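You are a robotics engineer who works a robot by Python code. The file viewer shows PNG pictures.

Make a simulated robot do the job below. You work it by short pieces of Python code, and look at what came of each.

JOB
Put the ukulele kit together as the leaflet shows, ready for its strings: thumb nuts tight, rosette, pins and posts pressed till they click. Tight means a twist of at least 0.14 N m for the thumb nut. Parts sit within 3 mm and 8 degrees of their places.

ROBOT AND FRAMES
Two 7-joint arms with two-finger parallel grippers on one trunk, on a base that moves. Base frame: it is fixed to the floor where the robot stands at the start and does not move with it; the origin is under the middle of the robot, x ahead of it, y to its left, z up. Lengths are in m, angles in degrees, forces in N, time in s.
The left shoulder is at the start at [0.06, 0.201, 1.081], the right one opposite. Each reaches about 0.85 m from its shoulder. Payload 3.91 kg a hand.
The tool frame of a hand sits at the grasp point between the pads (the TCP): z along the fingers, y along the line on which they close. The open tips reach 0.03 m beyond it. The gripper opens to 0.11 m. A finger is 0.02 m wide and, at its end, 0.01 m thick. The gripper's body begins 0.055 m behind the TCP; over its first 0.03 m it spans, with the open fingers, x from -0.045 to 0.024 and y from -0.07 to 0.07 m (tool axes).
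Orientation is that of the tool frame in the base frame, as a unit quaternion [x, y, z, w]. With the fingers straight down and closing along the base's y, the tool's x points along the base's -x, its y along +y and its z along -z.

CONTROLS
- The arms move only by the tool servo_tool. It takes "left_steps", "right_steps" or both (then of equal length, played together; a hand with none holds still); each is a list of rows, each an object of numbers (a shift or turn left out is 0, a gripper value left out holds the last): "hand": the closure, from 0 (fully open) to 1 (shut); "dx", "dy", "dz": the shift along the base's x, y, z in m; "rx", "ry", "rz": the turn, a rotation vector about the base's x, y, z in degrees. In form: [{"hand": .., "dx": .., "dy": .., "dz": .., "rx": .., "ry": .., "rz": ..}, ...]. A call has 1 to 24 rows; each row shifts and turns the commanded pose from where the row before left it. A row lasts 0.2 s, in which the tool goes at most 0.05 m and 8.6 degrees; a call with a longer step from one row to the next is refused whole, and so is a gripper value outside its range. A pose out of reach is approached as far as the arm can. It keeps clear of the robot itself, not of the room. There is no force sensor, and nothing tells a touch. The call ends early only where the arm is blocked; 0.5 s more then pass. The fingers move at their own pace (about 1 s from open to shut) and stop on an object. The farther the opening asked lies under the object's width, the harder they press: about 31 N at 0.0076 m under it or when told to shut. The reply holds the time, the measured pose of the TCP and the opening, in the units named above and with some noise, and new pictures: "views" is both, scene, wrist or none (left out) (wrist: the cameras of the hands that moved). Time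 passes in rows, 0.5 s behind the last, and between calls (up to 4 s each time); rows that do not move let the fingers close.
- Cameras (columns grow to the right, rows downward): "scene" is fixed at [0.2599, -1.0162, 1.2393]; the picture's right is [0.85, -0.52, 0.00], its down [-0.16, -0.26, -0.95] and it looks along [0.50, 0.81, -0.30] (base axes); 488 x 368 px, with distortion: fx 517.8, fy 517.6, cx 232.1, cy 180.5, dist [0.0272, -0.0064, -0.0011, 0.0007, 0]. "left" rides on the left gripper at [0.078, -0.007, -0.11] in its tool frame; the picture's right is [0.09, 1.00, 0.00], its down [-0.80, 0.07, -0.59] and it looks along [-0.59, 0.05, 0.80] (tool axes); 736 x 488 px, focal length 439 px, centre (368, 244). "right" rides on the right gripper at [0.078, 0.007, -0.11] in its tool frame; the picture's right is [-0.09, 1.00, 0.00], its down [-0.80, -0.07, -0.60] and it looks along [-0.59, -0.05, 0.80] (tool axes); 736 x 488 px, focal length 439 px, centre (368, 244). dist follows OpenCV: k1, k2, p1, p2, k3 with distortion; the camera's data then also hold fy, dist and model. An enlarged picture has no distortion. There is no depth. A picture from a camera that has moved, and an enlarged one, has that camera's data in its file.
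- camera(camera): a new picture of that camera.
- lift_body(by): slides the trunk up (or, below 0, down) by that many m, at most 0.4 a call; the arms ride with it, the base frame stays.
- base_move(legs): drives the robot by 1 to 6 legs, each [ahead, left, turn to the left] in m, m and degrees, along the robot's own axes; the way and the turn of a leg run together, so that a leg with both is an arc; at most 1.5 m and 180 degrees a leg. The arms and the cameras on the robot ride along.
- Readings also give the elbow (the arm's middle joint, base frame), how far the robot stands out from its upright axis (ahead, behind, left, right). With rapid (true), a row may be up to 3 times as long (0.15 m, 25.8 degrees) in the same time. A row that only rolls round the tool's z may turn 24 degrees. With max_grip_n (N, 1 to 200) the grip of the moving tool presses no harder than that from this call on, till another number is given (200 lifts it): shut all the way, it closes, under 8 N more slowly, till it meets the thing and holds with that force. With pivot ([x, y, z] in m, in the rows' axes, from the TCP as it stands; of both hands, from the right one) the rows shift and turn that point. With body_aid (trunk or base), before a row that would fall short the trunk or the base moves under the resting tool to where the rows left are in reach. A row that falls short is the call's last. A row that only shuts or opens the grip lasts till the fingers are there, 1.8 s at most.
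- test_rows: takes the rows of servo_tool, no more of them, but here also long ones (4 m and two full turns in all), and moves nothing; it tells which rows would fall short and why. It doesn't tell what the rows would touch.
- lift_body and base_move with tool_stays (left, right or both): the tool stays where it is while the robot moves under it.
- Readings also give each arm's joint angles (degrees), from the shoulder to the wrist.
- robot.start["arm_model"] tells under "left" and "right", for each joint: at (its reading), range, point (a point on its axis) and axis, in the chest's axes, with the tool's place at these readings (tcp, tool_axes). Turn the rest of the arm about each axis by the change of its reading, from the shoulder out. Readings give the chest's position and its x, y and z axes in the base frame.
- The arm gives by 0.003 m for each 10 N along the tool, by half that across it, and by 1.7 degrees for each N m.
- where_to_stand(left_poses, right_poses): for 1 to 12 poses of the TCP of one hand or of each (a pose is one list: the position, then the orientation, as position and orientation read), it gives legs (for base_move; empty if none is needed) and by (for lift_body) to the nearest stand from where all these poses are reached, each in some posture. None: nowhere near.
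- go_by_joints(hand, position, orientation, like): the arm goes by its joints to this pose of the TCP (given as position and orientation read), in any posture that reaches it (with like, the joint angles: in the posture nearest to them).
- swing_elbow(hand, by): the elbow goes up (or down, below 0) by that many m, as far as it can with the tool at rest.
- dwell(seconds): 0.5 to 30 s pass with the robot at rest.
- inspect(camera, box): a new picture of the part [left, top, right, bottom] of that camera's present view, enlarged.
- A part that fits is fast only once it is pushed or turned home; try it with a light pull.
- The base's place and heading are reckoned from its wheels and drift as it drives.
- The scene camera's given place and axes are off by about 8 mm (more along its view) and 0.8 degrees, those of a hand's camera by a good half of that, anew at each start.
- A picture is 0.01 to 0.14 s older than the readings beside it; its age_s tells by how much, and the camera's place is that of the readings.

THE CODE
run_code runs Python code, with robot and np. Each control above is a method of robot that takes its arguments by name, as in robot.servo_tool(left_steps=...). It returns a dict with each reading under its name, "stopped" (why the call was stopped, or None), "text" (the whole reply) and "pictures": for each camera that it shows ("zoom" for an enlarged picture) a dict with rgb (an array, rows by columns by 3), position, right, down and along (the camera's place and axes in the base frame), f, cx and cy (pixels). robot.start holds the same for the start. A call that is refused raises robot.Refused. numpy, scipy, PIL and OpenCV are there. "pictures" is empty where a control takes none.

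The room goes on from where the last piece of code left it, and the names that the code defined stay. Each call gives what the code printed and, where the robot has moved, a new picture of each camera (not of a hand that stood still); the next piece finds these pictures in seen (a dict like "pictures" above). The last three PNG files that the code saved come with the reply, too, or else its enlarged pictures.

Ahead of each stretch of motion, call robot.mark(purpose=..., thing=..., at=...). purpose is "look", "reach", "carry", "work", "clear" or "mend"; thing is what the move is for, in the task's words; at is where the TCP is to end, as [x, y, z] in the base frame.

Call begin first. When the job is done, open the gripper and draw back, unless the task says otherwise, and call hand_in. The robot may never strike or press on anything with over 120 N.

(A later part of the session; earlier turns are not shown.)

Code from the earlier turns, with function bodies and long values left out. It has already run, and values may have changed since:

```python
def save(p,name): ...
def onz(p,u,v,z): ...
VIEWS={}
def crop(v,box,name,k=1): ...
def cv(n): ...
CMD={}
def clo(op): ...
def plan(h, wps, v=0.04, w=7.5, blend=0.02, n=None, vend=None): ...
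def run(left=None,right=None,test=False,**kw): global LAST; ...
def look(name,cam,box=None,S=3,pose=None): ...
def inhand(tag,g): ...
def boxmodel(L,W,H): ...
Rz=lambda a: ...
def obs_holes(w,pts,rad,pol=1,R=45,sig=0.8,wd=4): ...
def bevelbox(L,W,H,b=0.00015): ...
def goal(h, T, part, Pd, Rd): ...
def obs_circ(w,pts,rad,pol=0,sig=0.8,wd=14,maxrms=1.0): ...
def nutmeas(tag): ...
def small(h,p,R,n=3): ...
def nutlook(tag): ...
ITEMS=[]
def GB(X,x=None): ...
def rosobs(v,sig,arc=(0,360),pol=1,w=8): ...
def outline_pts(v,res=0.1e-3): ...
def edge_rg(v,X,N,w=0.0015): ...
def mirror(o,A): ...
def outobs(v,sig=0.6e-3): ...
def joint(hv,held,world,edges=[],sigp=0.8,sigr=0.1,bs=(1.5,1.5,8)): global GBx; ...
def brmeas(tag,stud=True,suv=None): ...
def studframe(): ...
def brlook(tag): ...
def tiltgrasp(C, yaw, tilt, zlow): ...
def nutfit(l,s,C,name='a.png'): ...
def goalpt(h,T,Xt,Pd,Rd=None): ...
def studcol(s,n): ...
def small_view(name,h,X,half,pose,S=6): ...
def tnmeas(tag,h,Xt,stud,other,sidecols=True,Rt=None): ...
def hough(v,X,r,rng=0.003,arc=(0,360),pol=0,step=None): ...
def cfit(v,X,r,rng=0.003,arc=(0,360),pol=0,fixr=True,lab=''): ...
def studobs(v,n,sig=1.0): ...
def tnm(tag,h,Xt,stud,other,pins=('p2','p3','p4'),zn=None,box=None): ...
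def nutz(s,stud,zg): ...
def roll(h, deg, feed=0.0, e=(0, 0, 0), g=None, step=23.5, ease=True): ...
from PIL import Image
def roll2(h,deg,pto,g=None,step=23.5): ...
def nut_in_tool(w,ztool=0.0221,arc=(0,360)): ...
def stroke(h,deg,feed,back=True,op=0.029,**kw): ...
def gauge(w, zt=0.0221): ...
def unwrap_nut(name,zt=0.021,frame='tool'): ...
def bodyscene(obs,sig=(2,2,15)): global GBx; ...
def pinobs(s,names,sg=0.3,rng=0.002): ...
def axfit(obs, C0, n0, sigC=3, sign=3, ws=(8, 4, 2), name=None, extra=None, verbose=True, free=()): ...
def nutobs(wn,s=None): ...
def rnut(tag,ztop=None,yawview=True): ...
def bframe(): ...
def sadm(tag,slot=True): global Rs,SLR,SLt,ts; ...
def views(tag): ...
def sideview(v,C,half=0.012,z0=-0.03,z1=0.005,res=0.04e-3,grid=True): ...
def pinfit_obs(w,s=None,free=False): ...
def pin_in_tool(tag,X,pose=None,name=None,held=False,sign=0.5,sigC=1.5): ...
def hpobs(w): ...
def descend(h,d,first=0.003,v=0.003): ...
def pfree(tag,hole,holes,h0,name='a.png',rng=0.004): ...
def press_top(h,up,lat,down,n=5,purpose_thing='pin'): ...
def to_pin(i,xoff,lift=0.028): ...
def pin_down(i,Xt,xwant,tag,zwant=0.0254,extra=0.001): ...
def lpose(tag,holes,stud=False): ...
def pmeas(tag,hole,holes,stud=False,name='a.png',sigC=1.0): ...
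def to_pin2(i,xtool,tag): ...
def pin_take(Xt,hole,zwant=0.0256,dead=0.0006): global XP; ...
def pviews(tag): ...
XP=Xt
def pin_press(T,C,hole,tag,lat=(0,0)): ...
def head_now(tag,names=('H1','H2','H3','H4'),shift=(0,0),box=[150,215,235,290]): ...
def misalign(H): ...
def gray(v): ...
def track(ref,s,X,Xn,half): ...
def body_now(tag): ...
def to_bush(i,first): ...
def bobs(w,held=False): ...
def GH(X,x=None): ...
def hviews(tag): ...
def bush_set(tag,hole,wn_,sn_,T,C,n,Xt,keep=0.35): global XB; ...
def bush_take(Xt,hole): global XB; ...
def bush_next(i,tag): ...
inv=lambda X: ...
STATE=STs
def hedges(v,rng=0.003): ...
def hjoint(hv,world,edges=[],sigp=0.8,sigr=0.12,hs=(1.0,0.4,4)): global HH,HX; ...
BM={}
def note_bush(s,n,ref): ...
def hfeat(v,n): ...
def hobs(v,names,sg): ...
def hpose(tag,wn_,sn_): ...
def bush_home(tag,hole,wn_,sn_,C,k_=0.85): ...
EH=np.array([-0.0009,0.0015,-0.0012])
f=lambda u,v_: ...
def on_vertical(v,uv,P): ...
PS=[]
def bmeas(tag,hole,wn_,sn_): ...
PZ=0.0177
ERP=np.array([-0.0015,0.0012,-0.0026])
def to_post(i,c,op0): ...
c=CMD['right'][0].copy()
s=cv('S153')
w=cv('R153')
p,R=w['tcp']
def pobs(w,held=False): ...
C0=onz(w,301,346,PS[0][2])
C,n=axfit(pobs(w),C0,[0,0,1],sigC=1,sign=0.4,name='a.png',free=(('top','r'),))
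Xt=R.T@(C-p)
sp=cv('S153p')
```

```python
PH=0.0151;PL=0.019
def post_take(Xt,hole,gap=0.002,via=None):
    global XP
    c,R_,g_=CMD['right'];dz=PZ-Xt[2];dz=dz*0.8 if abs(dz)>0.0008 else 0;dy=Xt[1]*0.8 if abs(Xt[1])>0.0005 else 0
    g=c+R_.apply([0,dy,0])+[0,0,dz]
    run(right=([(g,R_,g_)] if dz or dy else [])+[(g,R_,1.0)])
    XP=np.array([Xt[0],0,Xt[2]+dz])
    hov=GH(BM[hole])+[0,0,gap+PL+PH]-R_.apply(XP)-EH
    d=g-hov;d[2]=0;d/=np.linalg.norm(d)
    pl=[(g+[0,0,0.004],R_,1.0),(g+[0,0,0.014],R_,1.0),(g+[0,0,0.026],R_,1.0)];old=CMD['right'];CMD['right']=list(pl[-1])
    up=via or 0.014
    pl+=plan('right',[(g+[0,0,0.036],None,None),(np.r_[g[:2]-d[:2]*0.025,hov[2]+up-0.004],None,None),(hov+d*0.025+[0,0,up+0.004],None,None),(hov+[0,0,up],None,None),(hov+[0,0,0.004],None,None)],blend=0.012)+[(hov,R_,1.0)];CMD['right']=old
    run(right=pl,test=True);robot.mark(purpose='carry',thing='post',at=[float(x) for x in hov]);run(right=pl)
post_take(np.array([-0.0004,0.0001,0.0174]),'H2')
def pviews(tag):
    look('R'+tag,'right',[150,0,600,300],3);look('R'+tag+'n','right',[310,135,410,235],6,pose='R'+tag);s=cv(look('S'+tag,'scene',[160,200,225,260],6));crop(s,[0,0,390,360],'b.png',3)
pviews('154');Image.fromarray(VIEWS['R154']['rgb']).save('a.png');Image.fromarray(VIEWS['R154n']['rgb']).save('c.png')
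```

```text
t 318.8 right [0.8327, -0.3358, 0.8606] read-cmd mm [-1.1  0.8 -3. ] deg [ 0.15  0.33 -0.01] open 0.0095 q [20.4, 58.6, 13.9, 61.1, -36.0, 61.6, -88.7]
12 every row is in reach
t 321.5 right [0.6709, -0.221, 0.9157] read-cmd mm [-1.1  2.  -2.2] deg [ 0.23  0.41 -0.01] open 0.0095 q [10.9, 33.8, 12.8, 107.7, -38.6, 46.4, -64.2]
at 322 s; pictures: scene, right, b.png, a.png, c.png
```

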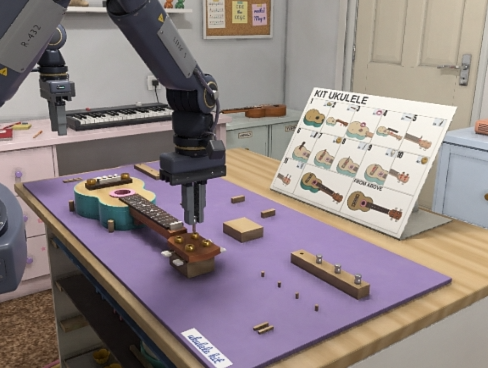

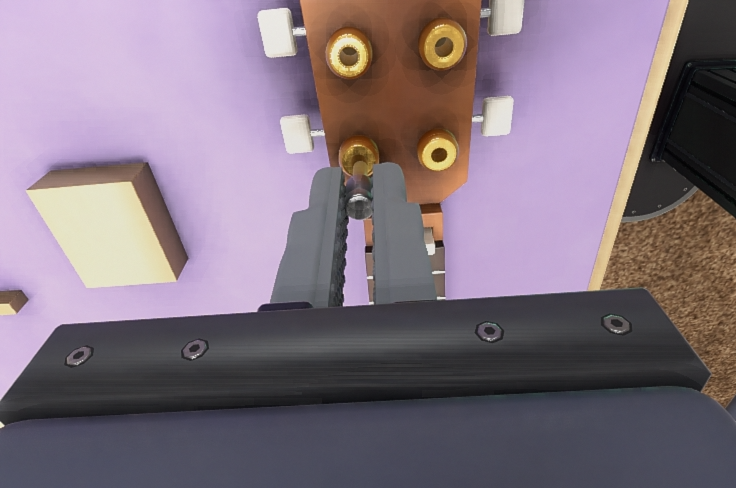

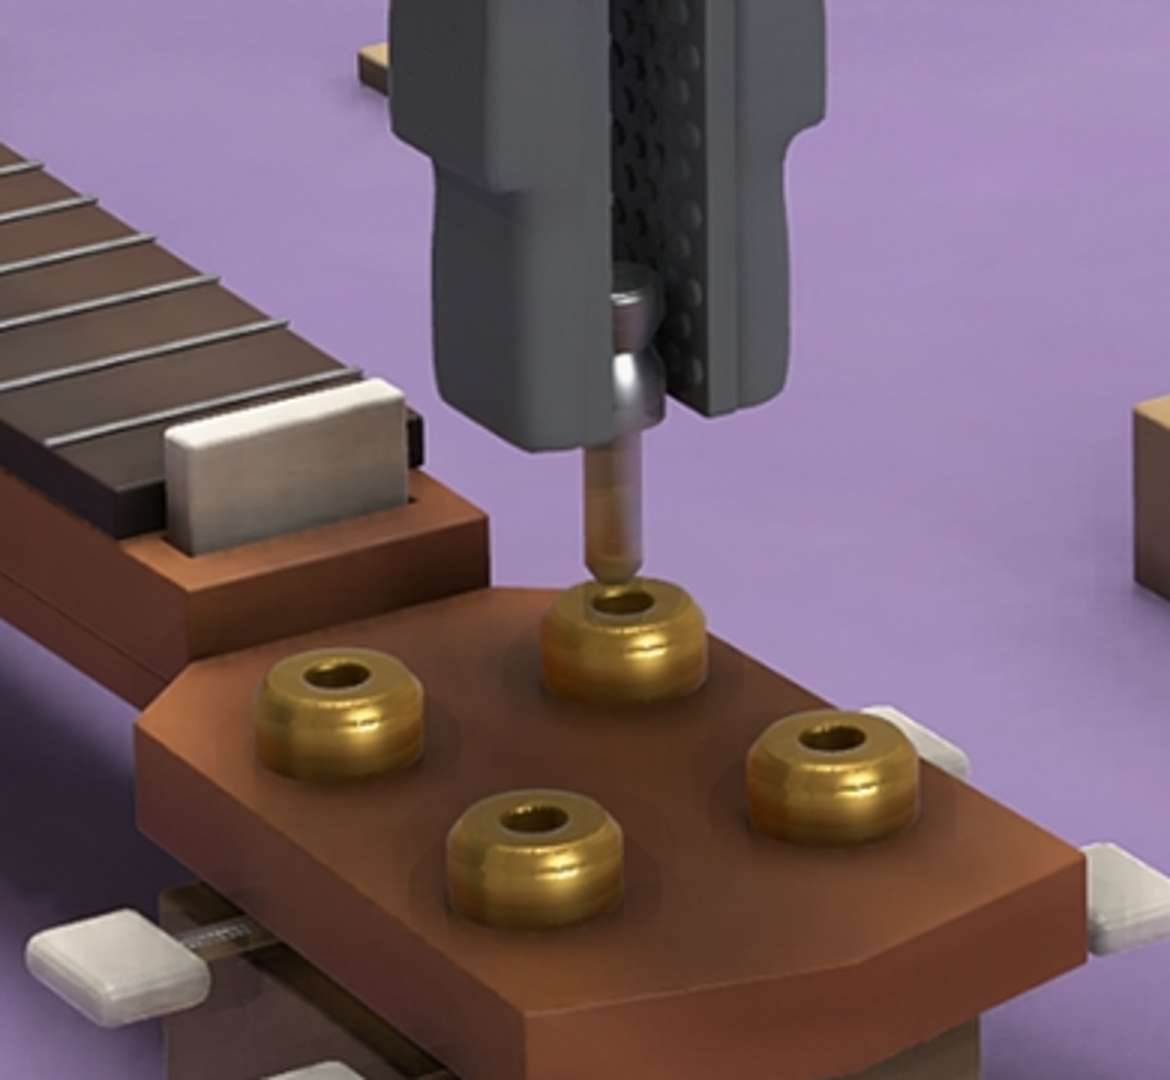

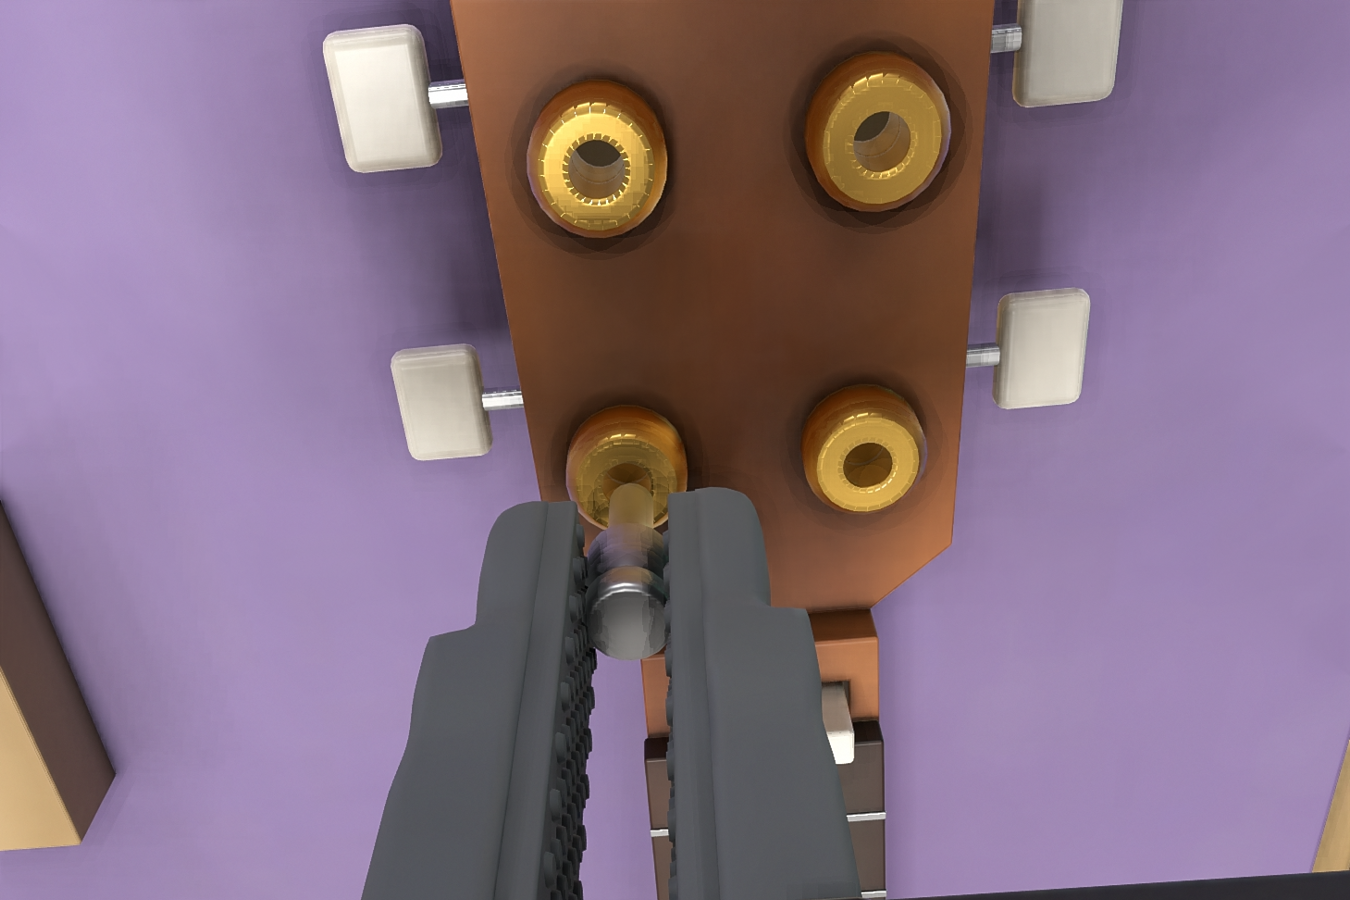

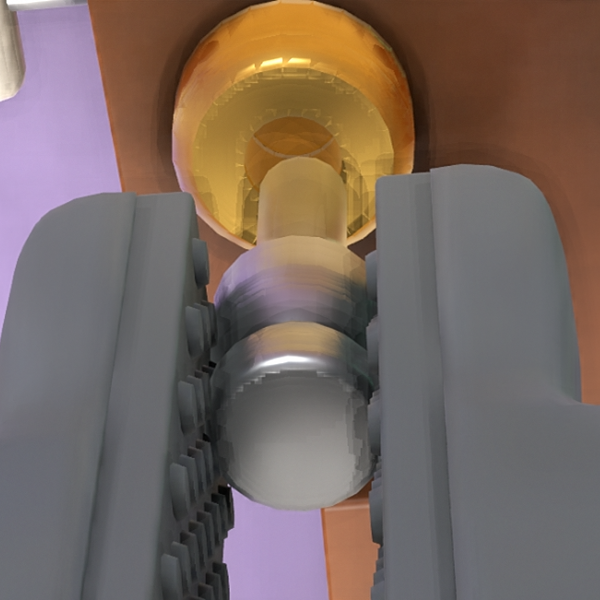

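```python
T=hjoint('R154',hobs(cv('R154'),['H1','H3','H4'],0.5)+hobs(cv('S154'),['H1','H2','H3','H4'],0.25),hedges(cv('R154')),hs=(0.8,0.3,1.5));ITEMS.clear()
wn=cv('R154n');s=cv('S154');B=GH(BM['H2'])
C0=T[0]+T[1]@XP;print(((C0-B)*1000).round(2))
Image.fromarray(sideview(s,B,z0=-0.01,z1=0.04,res=0.05e-3)).save('b.png')
C,n=axfit(pobs(wn,True),C0,[0,0,1],sigC=1,sign=1,name='a.png');print(((C-B)*1000).round(2),(T[1].T@(C-T[0])*1000).round(2))
```

```text
tcp-cmd [-1.39  2.14 -2.36] corr [ 0.09  0.62 -0.53  0.6   0.81 -0.4 ] head [ 1.55 -0.16  2.43] res [-0.9, 0.1, -1.5, -0.1, -2.5, 0.3, -1.0, -0.0, 0.3, 0.1, 0.4, 0.2, 0.3, -0.2] edges 19 0.25
[-0.68  0.73 34.95]
C [ 0.6704 -0.2205  0.8986] tilt deg [0.32 0.47] sd [0.05 0.46 0.65 0.32 0.62] free [] med [-0.0, -0.2] mad [0.2, 0.3]
[-0.77  0.68 35.39] [-0.36  0.09 16.96]
at 322 s; pictures: b.png, a.png
```

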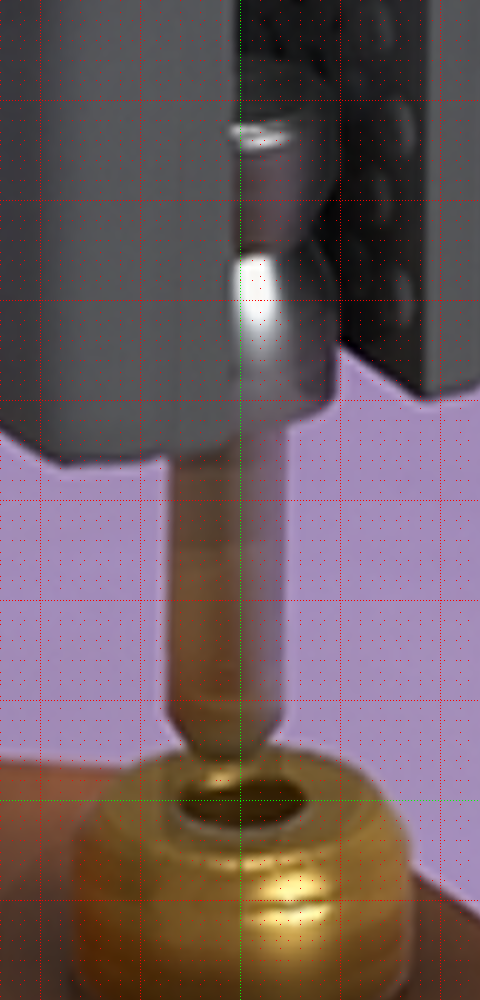

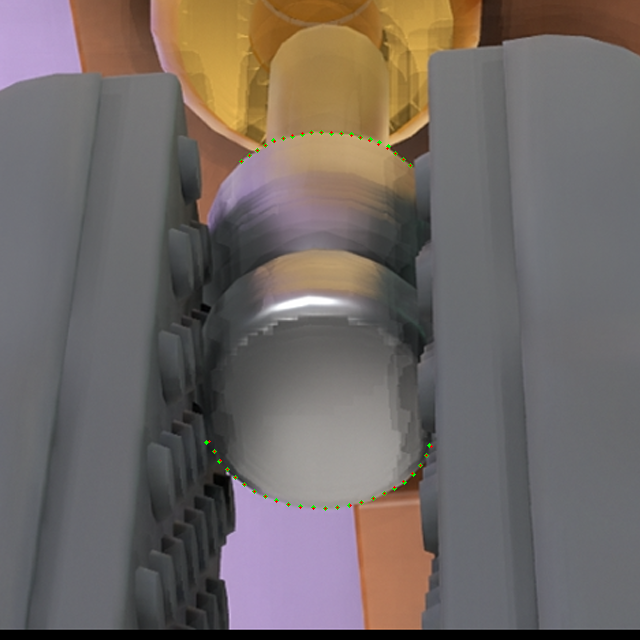

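```python
PL=0.018
def pfit(tag,hole,wn_,sn_,show=True):
    T=hjoint('R'+tag,hobs(cv('R'+tag),wn_,0.5)+hobs(cv('S'+tag),sn_,0.25),hedges(cv('R'+tag)),hs=(0.8,0.3,1.5));ITEMS.clear()
    wn=cv('R'+tag+'n');s=cv('S'+tag);B=GH(BM[hole]);C0=T[0]+T[1]@XP
    C,n=axfit(pobs(wn,True),C0,[0,0,1],sigC=1,sign=1,verbose=False);gap=C[2]-PH-B[2]
    ob=pobs(wn,True)+[dict(v=s,r=0.0054,h=(-0.0145,-0.011),side=1,n=5,sc=0.35),dict(v=s,r=0.0054,h=-PH,arc=(280,345),n=8,wt=2,sc=0.4)]
    lo=min(0.015,gap-0.002)
    if lo>0.005: ob+=[dict(v=s,r=0.003,h=(-PH-lo,-PH-0.004),side=sd,n=8,sc=0.4) for sd in (1,-1)]
    if gap>0.016: ob+=[dict(v=wn,r=0.003,h=(-PH-0.015,-PH-0.008),side=sd,n=8,wt=0.5) for sd in (1,-1)]+[dict(v=wn,r=0.003,h=-PH-0.016,arc=(220,320),n=14,wt=0.4)]
    C,n=axfit(ob,C,n,sigC=1,sign=1.5,name='a.png' if show else None);Xt=T[1].T@(C-T[0]);sh=C-n*PH-B;tip=C-n*(PH+PL)-B
    print('tool',(Xt*1000).round(2),'shoulder-bush',(sh*1000).round(2),'tip',(tip*1000).round(2),'fingertips over bushing',round((T[0][2]-0.0307-B[2])*1000,2))
    if show: Image.fromarray(sideview(s,B,z0=-0.01,z1=0.04,res=0.05e-3)).save('c.png')
    return T,C,n,Xt,sh,tip
T,C,n,Xt,sh,tip=pfit('154','H2',['H1','H3','H4'],['H1','H2','H3','H4'])
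dev=(T[0]-CMD['right'][0])-EH;d=-(tip-0.5*dev);d[2]=-0.012;print(dev*1000,d*1000)
if np.hypot(*d[:2])<0.0015:
    XP=Xt;pl=descend('right',d,first=0.002,v=0.0035)
    robot.mark(purpose='carry',thing='post',at=[float(x) for x in pl[-1][0]]);run(right=pl)
    pviews('155');T,C,n,Xt,sh,tip=pfit('155','H2',['H1','H3','H4'],['H1','H3','H4'])
```

```text
tcp-cmd [-1.38  2.13 -2.34] corr [ 0.09  0.6  -0.51  0.58  0.8  -0.72] head [ 1.55 -0.15  2.3 ] res [-0.9, 0.1, -1.6, -0.1, -2.6, 0.3, -1.0, -0.0, 0.3, 0.1, 0.3, 0.2, 0.3, -0.2] edges 19 0.22
C [ 0.6704 -0.2207  0.8989] tilt deg [0.44 0.08] sd [0.04 0.15 0.22 0.15 0.21] free [] med [-0.1, -0.2, -1.0, -1.0, -0.7, 1.0, 0.4, -0.1, 0.3] mad [0.3, 0.3, 1.0, 1.0, 0.7, 1.0, 0.4, 0.3, 0.3]
tool [-0.13  0.1  16.66] shoulder-bush [-0.87  0.42 20.6 ] tip [-1.01  0.4   2.6 ] fingertips over bushing 21.66
[-0.482   0.6299 -1.1402] [  0.7724  -0.0802 -12.    ]
t 322.8 right [0.6722, -0.2213, 0.9051] read-cmd mm [-0.6  1.8 -0.8] deg [ 0.23  0.41 -0.01] open 0.0095 q [10.9, 35.4, 12.0, 107.6, -39.7, 44.9, -63.6]
tcp-cmd [-0.72  2.34 -1.61] corr [-0.02  0.67 -0.46  0.51  0.91  0.12] head [ 1.62 -0.23  2.77] res [-0.9, 0.1, -1.6, -0.2, -2.8, 0.3, 0.0, 0.2, -1.8, -0.0, 2.0, -0.2] edges 17 0.25
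C [ 0.6718 -0.2204  0.8874] tilt deg [0.   0.54] sd [0.04 0.14 0.18 0.29 0.29] free [] med [0.0, 0.1, -0.9, -0.3, -0.2, 0.7] mad [0.2, 0.4, 0.9, 0.3, 0.2, 0.7]
tool [-0.31  0.12 16.86] shoulder-bush [0.61 0.66 9.13] tip [ 0.61  0.49 -8.87] fingertips over bushing 10.39
at 323 s; pictures: scene, right, b.png, a.png, c.png
```

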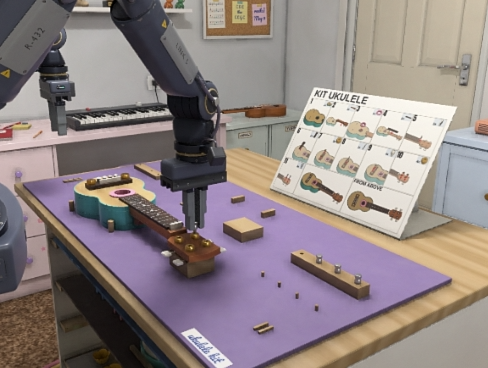

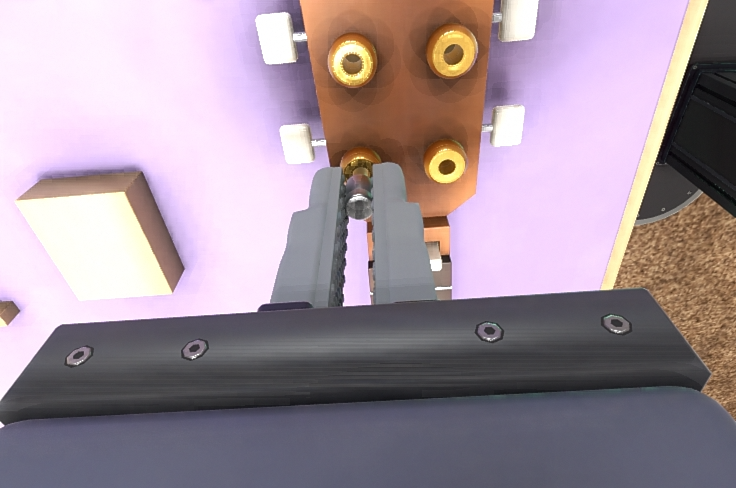

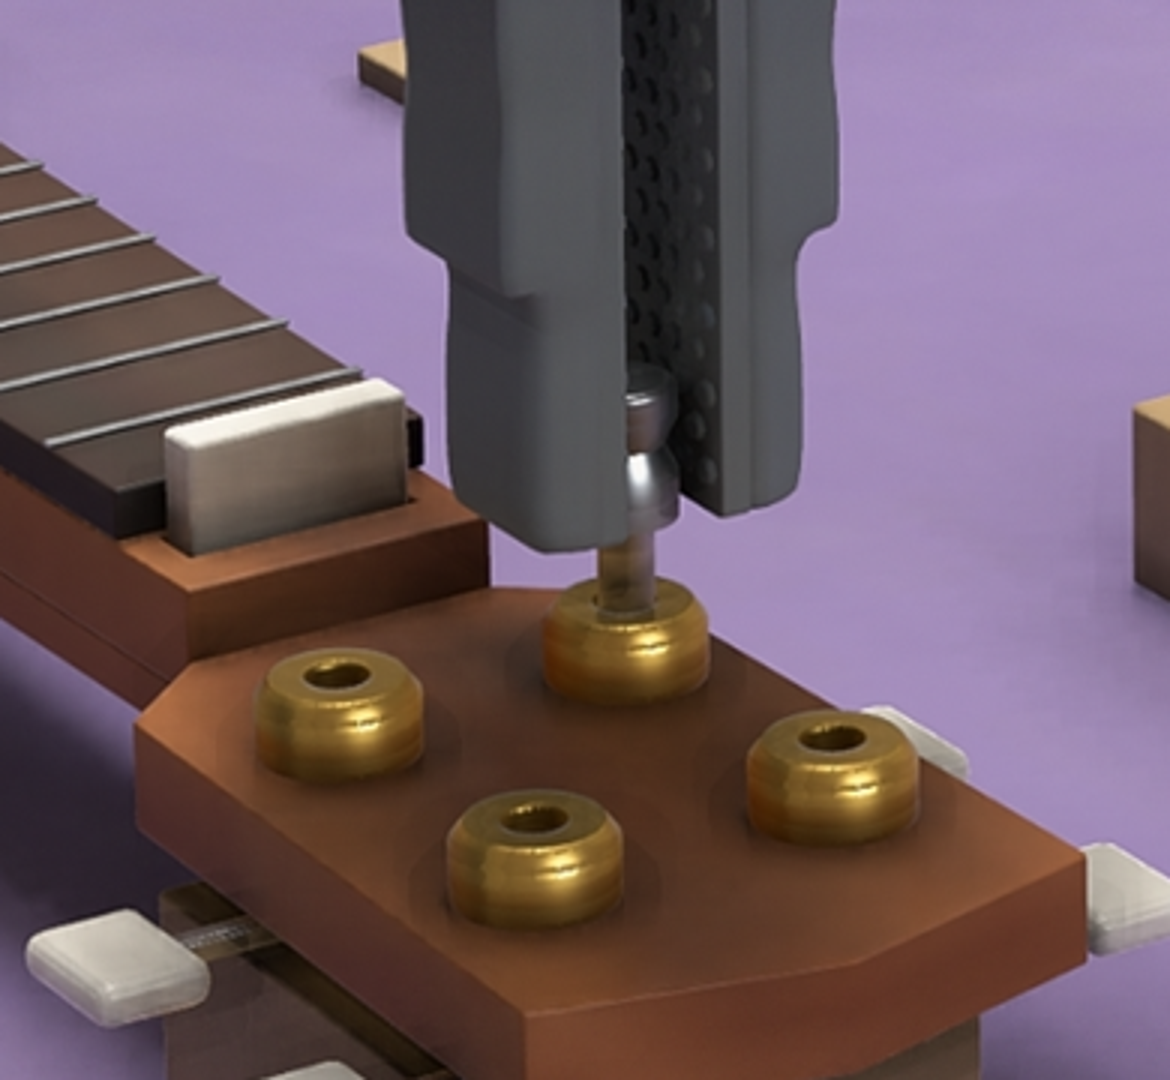

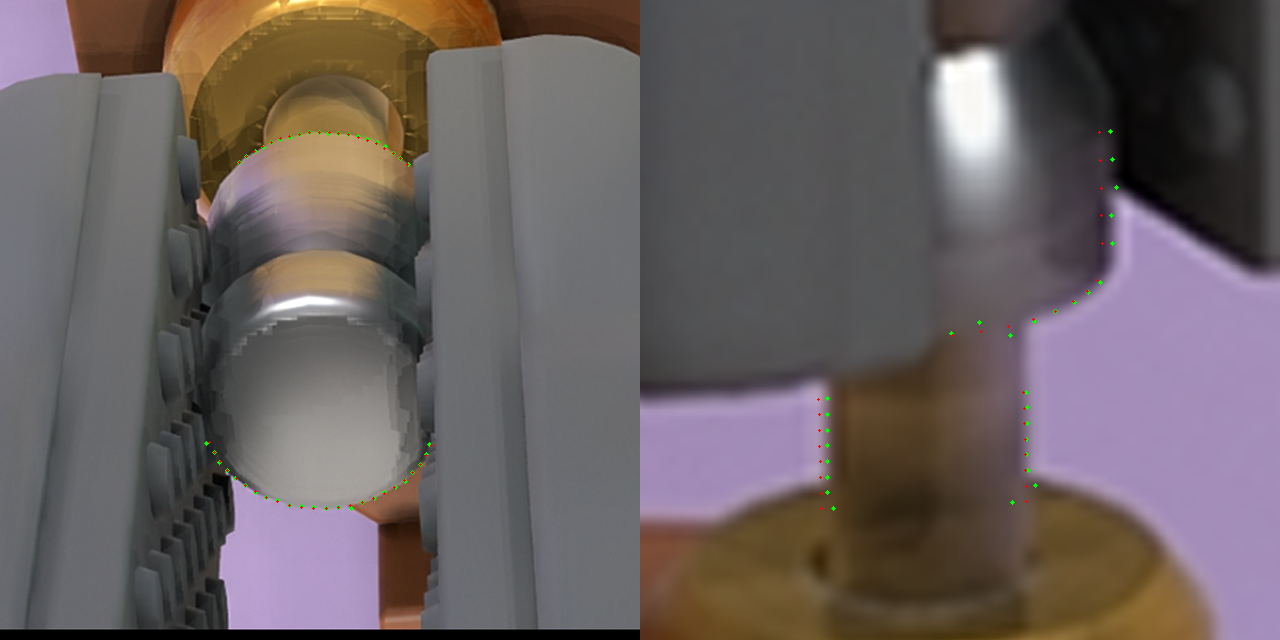

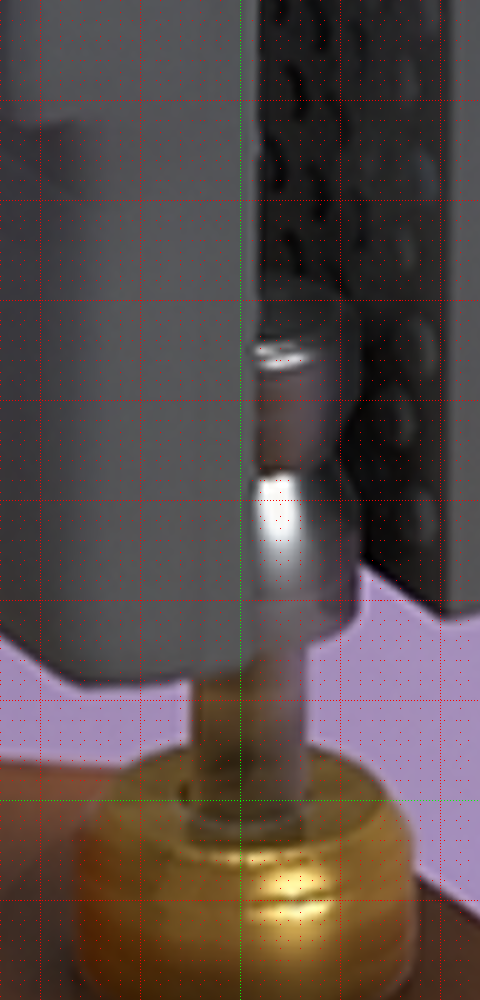

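```python
c,R_,g_=CMD['right'];c=c.copy();seat=c+[-0.4*sh[0],-0.4*sh[1],-sh[2]];print(seat)
pl=[(c+(seat-c)*f,R_,1.0) for f in (0.33,0.67,1)]+[(seat-[0,0,0.007*f],R_,1.0) for f in (0.3,0.55,0.8,1)]
robot.mark(purpose='work',thing='post',at=[float(x) for x in seat]);run(right=pl)
pviews('156');T,C,n,Xt,sh,tip=pfit('156','H2',['H1','H3','H4'],['H1','H3','H4'])
```

```text
[ 0.6725 -0.2234  0.8968]
t 324.7 right [0.6706, -0.2215, 0.8933] read-cmd mm [-1.9  1.9  3.5] deg [ 0.15  0.49 -0.1 ] open 0.0096 q [10.9, 36.8, 11.2, 107.7, -40.6, 43.5, -62.8]
tcp-cmd [-1.66  2.14  4.78] corr [ 0.45  0.45  0.54  0.15  0.81 -0.18] head [ 1.79 -0.32  3.28] res [-0.5, -0.0, -1.2, -0.3, -2.5, 0.5, 0.0, 2.5, -8.7, -3.8, 2.3, 0.1] edges 17 0.28
C [ 0.6706 -0.2204  0.8777] tilt deg [0.49 1.08] sd [0.06 0.14 0.18 0.38 0.3 ] free [] med [-0.1, 0.0, -1.2, -0.6] mad [0.2, 0.3, 1.2, 1.1]
tool [-0.8   0.03 16.87] shoulder-bush [-0.84  0.61 -0.61] tip [ -1.     0.27 -18.61] fingertips over bushing 0.65
at 325 s; pictures: scene, right, b.png, a.png, c.png
```

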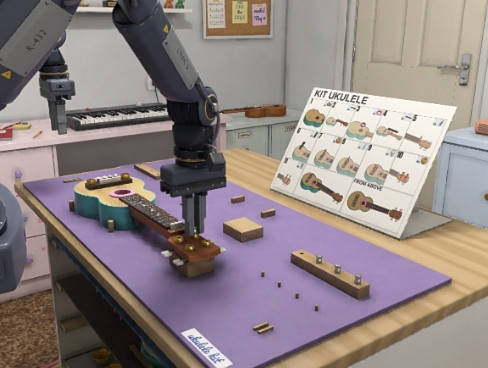

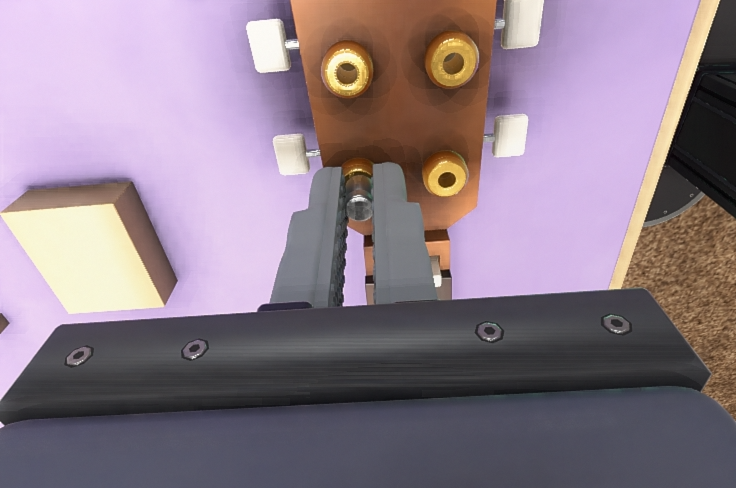

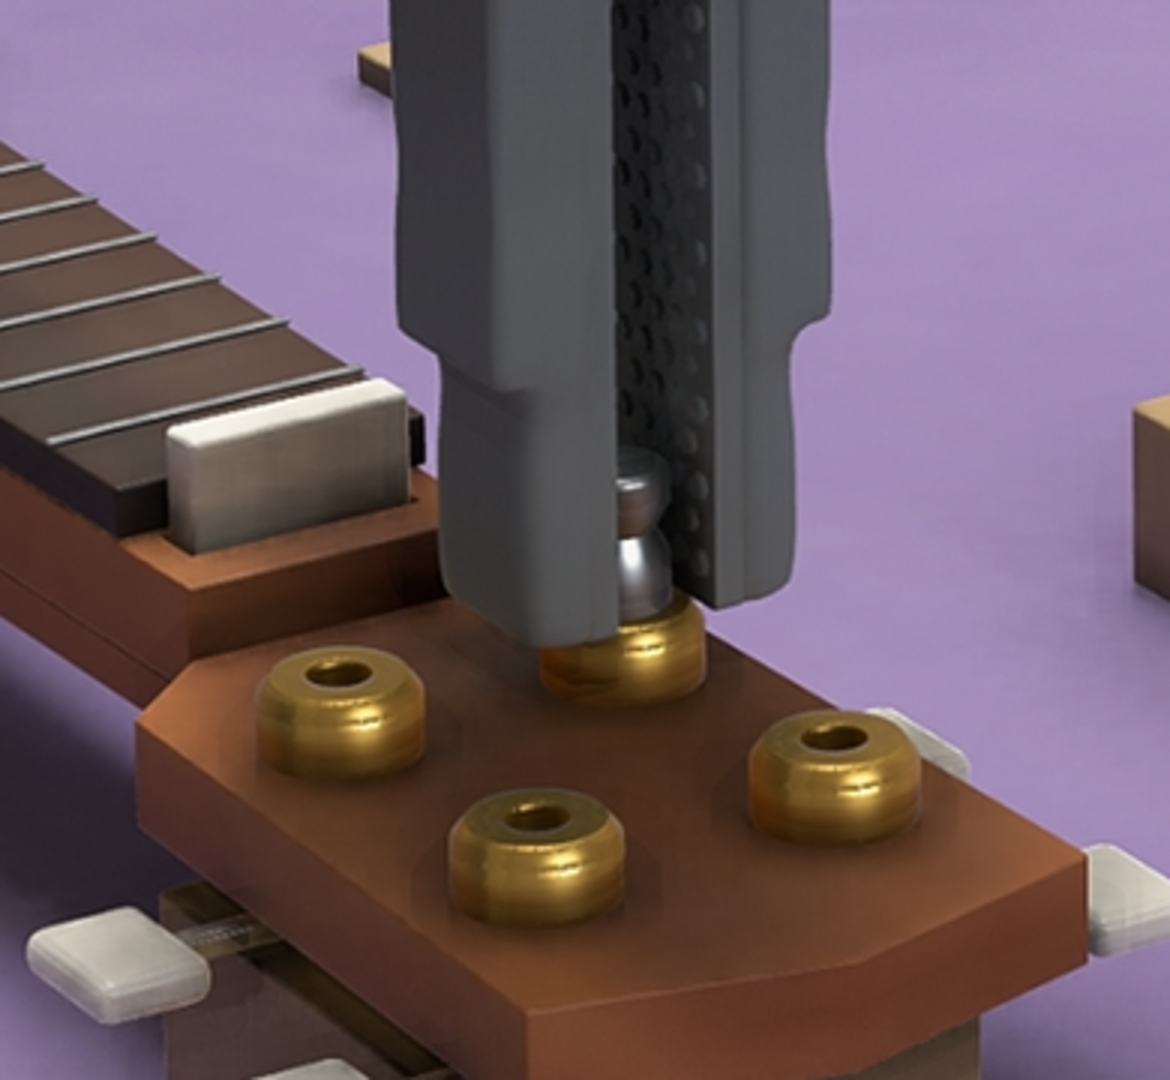

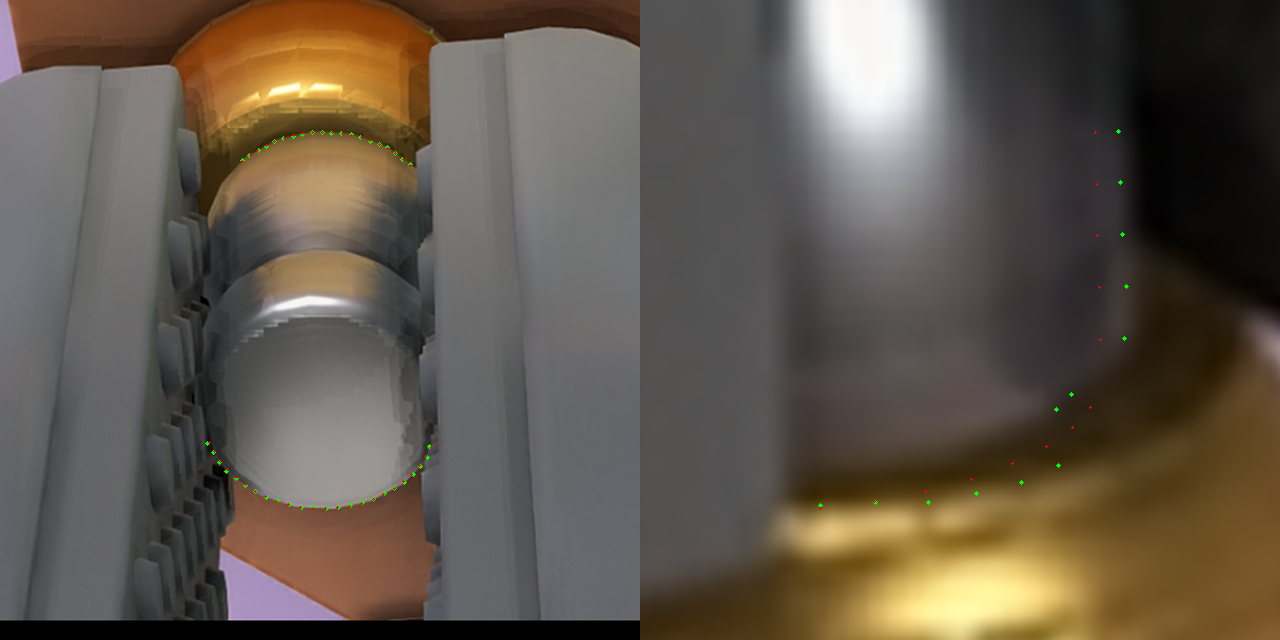

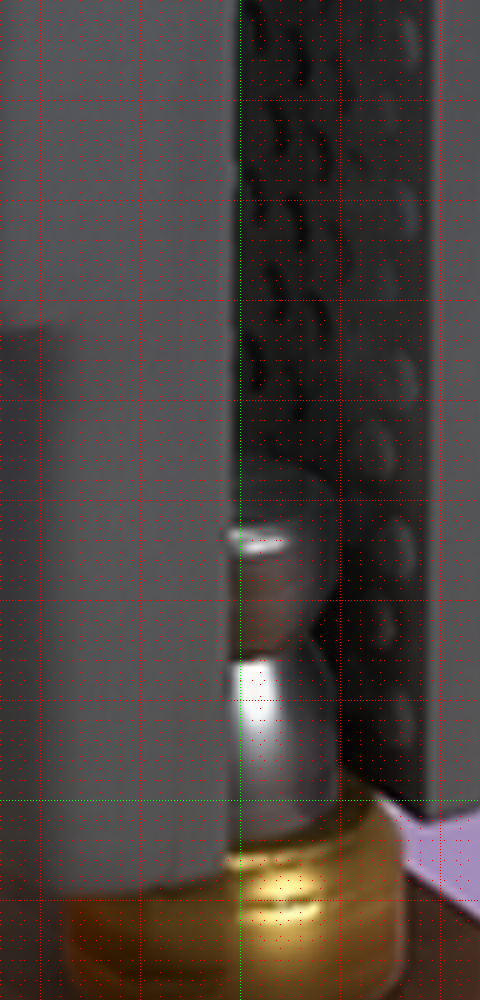

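```python
c,R_,g_=CMD['right'];c=c.copy();z0=c+[0,0,0.0062]
robot.mark(purpose='work',thing='post',at=[float(x) for x in z0+[0,0,0.0025]])
run(right=[(c+[0,0,0.003],R_,1.0),(z0,R_,1.0),(z0+[0,0,0.0012],R_,1.0),(z0+[0,0,0.0025],R_,1.0)],max_grip_n=3)
pviews('157');T,C,n,Xt,sh,tip=pfit('157','H2',['H1','H3','H4'],['H1','H4'])
B=GH(BM['H2']);Image.fromarray(np.hstack([sideview(cv(k),B,z0=-0.015,z1=0.025,res=0.05e-3) for k in ('S155','S156','S157')])).save('c.png')
```

```text
t 325.7 right [0.6703, -0.2224, 0.8952] read-cmd mm [-2.2  1.  -3.3] deg [ 0.32  0.01 -0.1 ] open 0.0105 q [10.9, 36.2, 11.3, 108.3, -40.6, 43.0, -62.8]
tcp-cmd [-1.27  3.02 -4.73] corr [ 1.21  1.61 -2.21  1.37  0.63 -1.88] head [2.6  0.71 4.01] res [-1.2, 0.6, -2.7, -0.0, -3.4, 0.1, -0.3, 18.1, 0.6, 23.3] edges 17 0.39
C [ 0.6711 -0.22    0.8794] tilt deg [-0.34  7.27] sd [0.07 0.14 0.17 0.55 0.44] free [] med [-0.1, -0.6, 0.4, -0.5] mad [0.3, 0.7, 0.4, 0.5]
tool [-0.31  0.13 14.36] shoulder-bush [-0.96 -1.62  1.2 ] tip [ -0.86  -3.91 -16.66] fingertips over bushing -0.16
at 326 s; pictures: scene, b.png, a.png, c.png
```

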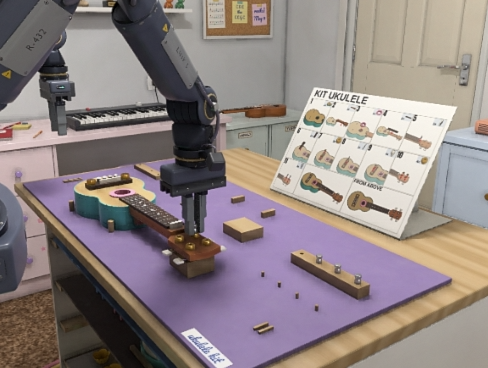

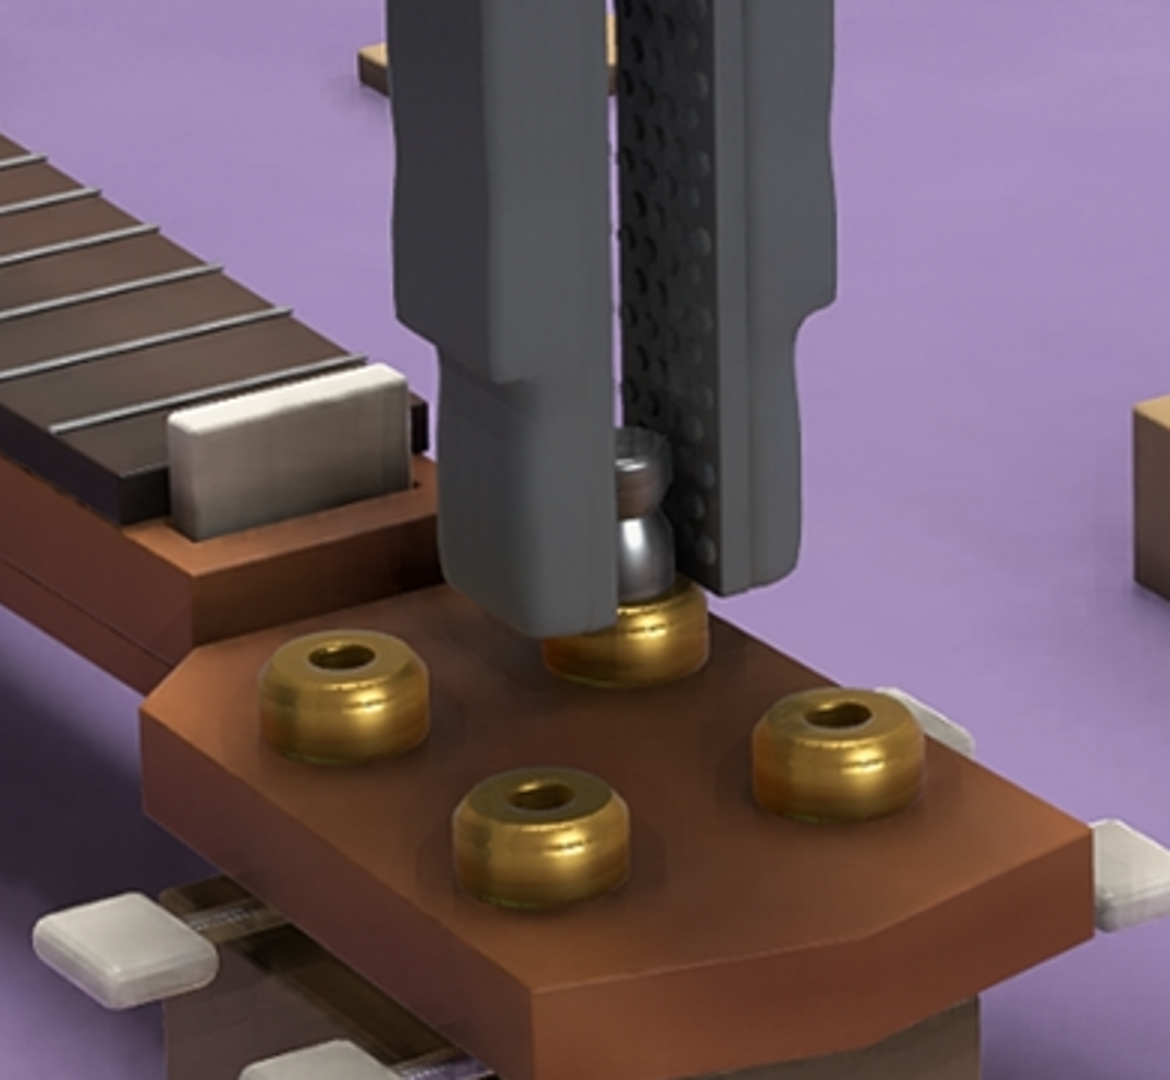

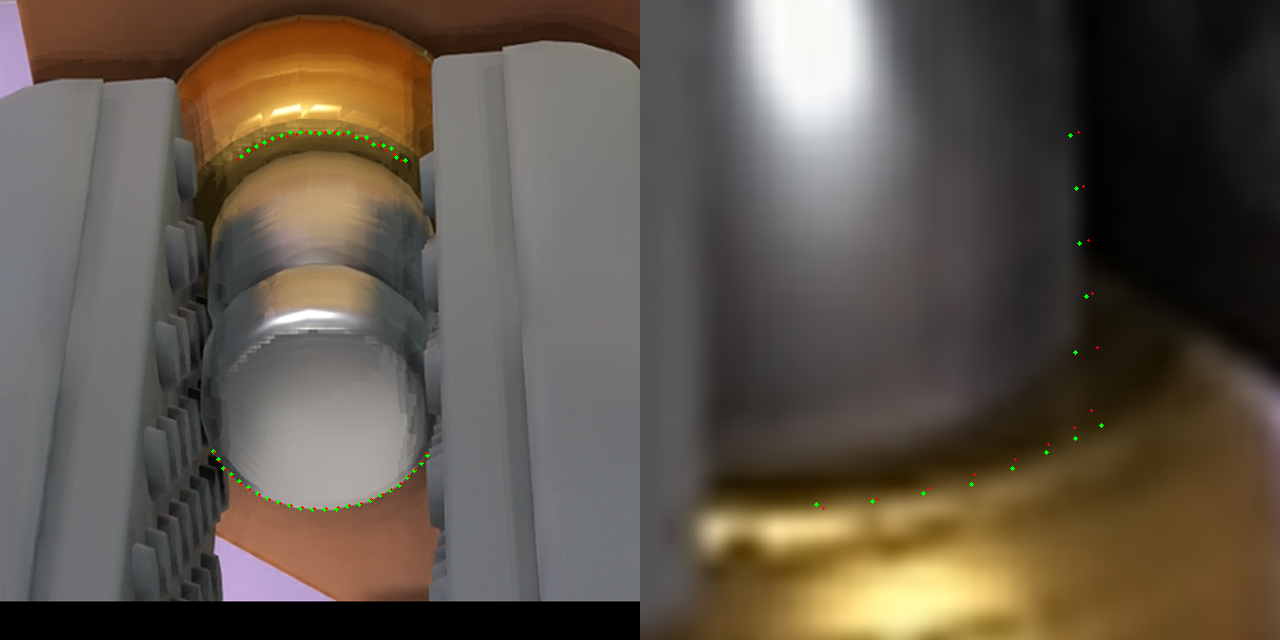

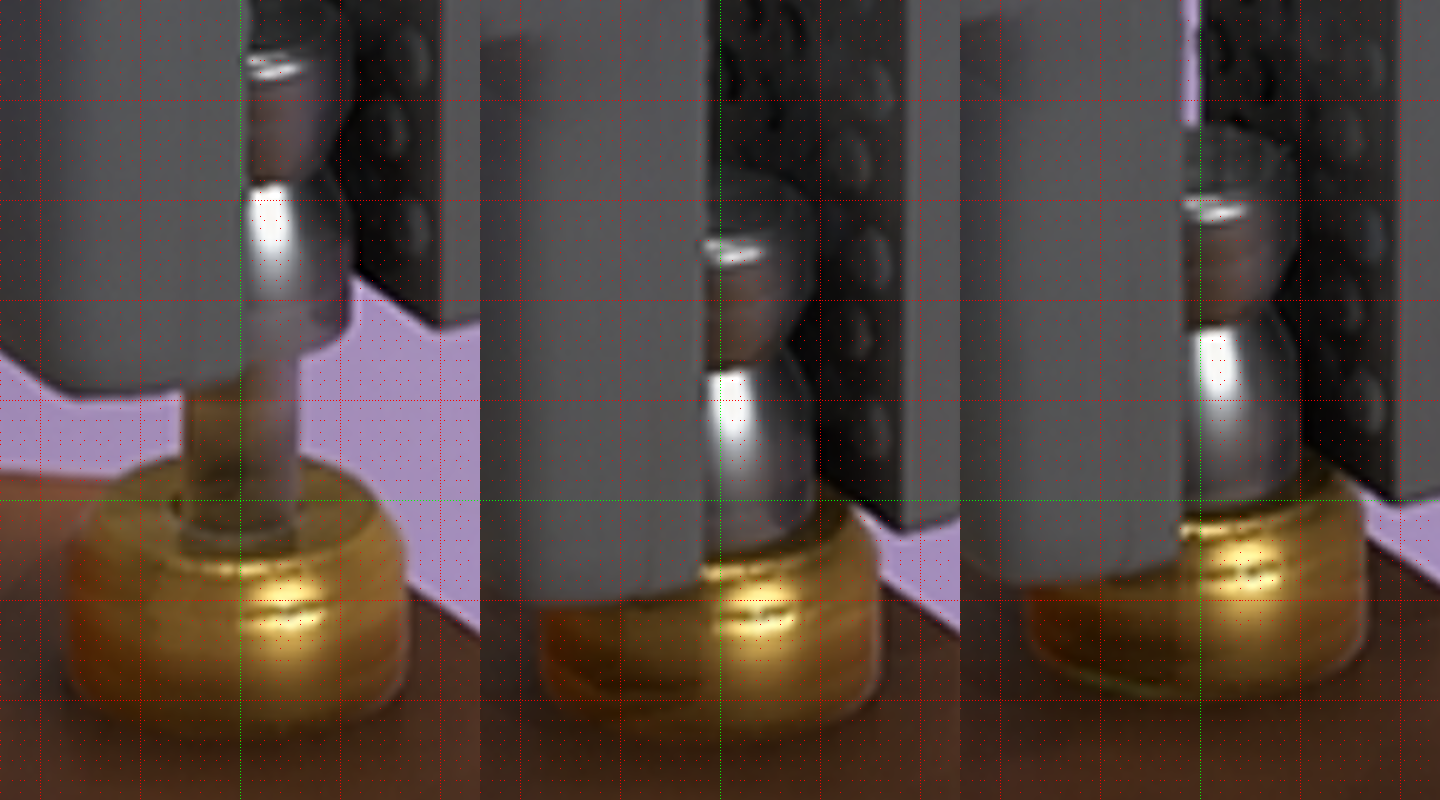

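```python
HX=np.array([1.79,-0.32,3.28])
c,R_,g_=CMD['right'];c=c.copy();z0=c-[0,0,0.002]
robot.mark(purpose='clear',thing='post',at=[float(x) for x in z0+[0,0,0.034]])
run(right=[(z0,R_,1.0),(z0,R_,1.0),(z0,R_,clo(0.0225))])
def to_post(i,c,op0,**kw):
    g=PS[i]+[0,0,PZ]-ERP
    pl=[(c+[0,0,0.006],CMD['right'][1],clo(op0)),(c+[0,0,0.018],CMD['right'][1],clo(op0))];old=CMD['right'];CMD['right']=list(pl[-1])
    d=g-c;d[2]=0;d/=np.linalg.norm(d)
    pl+=plan('right',[(c+[0,0,0.028],None,op0),(c+d*0.03+[0,0,0.032],None,op0),(g-d*0.03+[0,0,0.042],None,0.022),(g+[0,0,0.03],None,0.022),(g+[0,0,0.014],None,0.022)],blend=0.012);CMD['right']=old
    pl+=[(g+[0,0,0.006],)+pl[-1][1:],(g,)+pl[-1][1:]]
    run(right=pl,test=True);robot.mark(purpose='reach',thing='post',at=[float(x) for x in g]);run(right=pl,**kw)
ERP=np.array([-0.0012,0.0009,-0.0020])
to_post(1,z0,0.0225,max_grip_n=200)
def post_look(i,tag):
    w=cv(look('R'+tag,'right',[310,150,410,250],6));p,R=w['tcp'];m=cfit(w,PS[i]+[0,0,0.0003],0.0052,rng=0.003,pol=0,arc=(0,360));ITEMS.clear()
    C,n=axfit(pobs(w),m['C'],[0,0,1],sigC=1,sign=0.4,name='a.png');Xt=R.T@(C-p);print('in tool',(Xt*1000).round(2),'err',((PS[i]-R@Xt-CMD['right'][0])*1000).round(1))
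    s=cv(look('S'+tag,'scene',[160,200,225,260],6));crop(s,[0,0,390,360],'b.png',3);return Xt
Xt=post_look(1,'158')
Image.fromarray(np.hstack([sideview(cv(k),GH(BM['H2']),z0=-0.015,z1=0.025,res=0.05e-3) for k in ('S156','S158')])).save('c.png')
```

```text
t 326.8 right [0.6701, -0.2235, 0.8931] read-cmd mm [-2.4 -0.1 -3.4] deg [ 0.32  0.17 -0.1 ] open 0.0228 q [11.0, 36.5, 11.2, 108.1, -40.7, 42.9, -62.8]
12 every row is in reach
t 329.8 right [0.834, -0.381, 0.8619] read-cmd mm [-1.8 -0.1 -1.1] deg [ 0.32  0.17 -0.1 ] open 0.0228 q [23.7, 59.3, 13.1, 56.1, -34.1, 63.3, -95.2]
C [ 0.8342 -0.3795  0.8439] tilt deg [ 0.03 -0.5 ] sd [0.04 0.25 0.36 0.19 0.32] free [] med [0.2, 1.0, -0.3, -1.4, -0.4, -1.4] mad [0.6, 1.1, 0.3, 1.4, 0.4, 1.4]
in tool [-1.01 -0.23 17.52] err [-1.3 -0.2 -2.2]
at 330 s; pictures: scene, right, a.png, b.png, c.png
```

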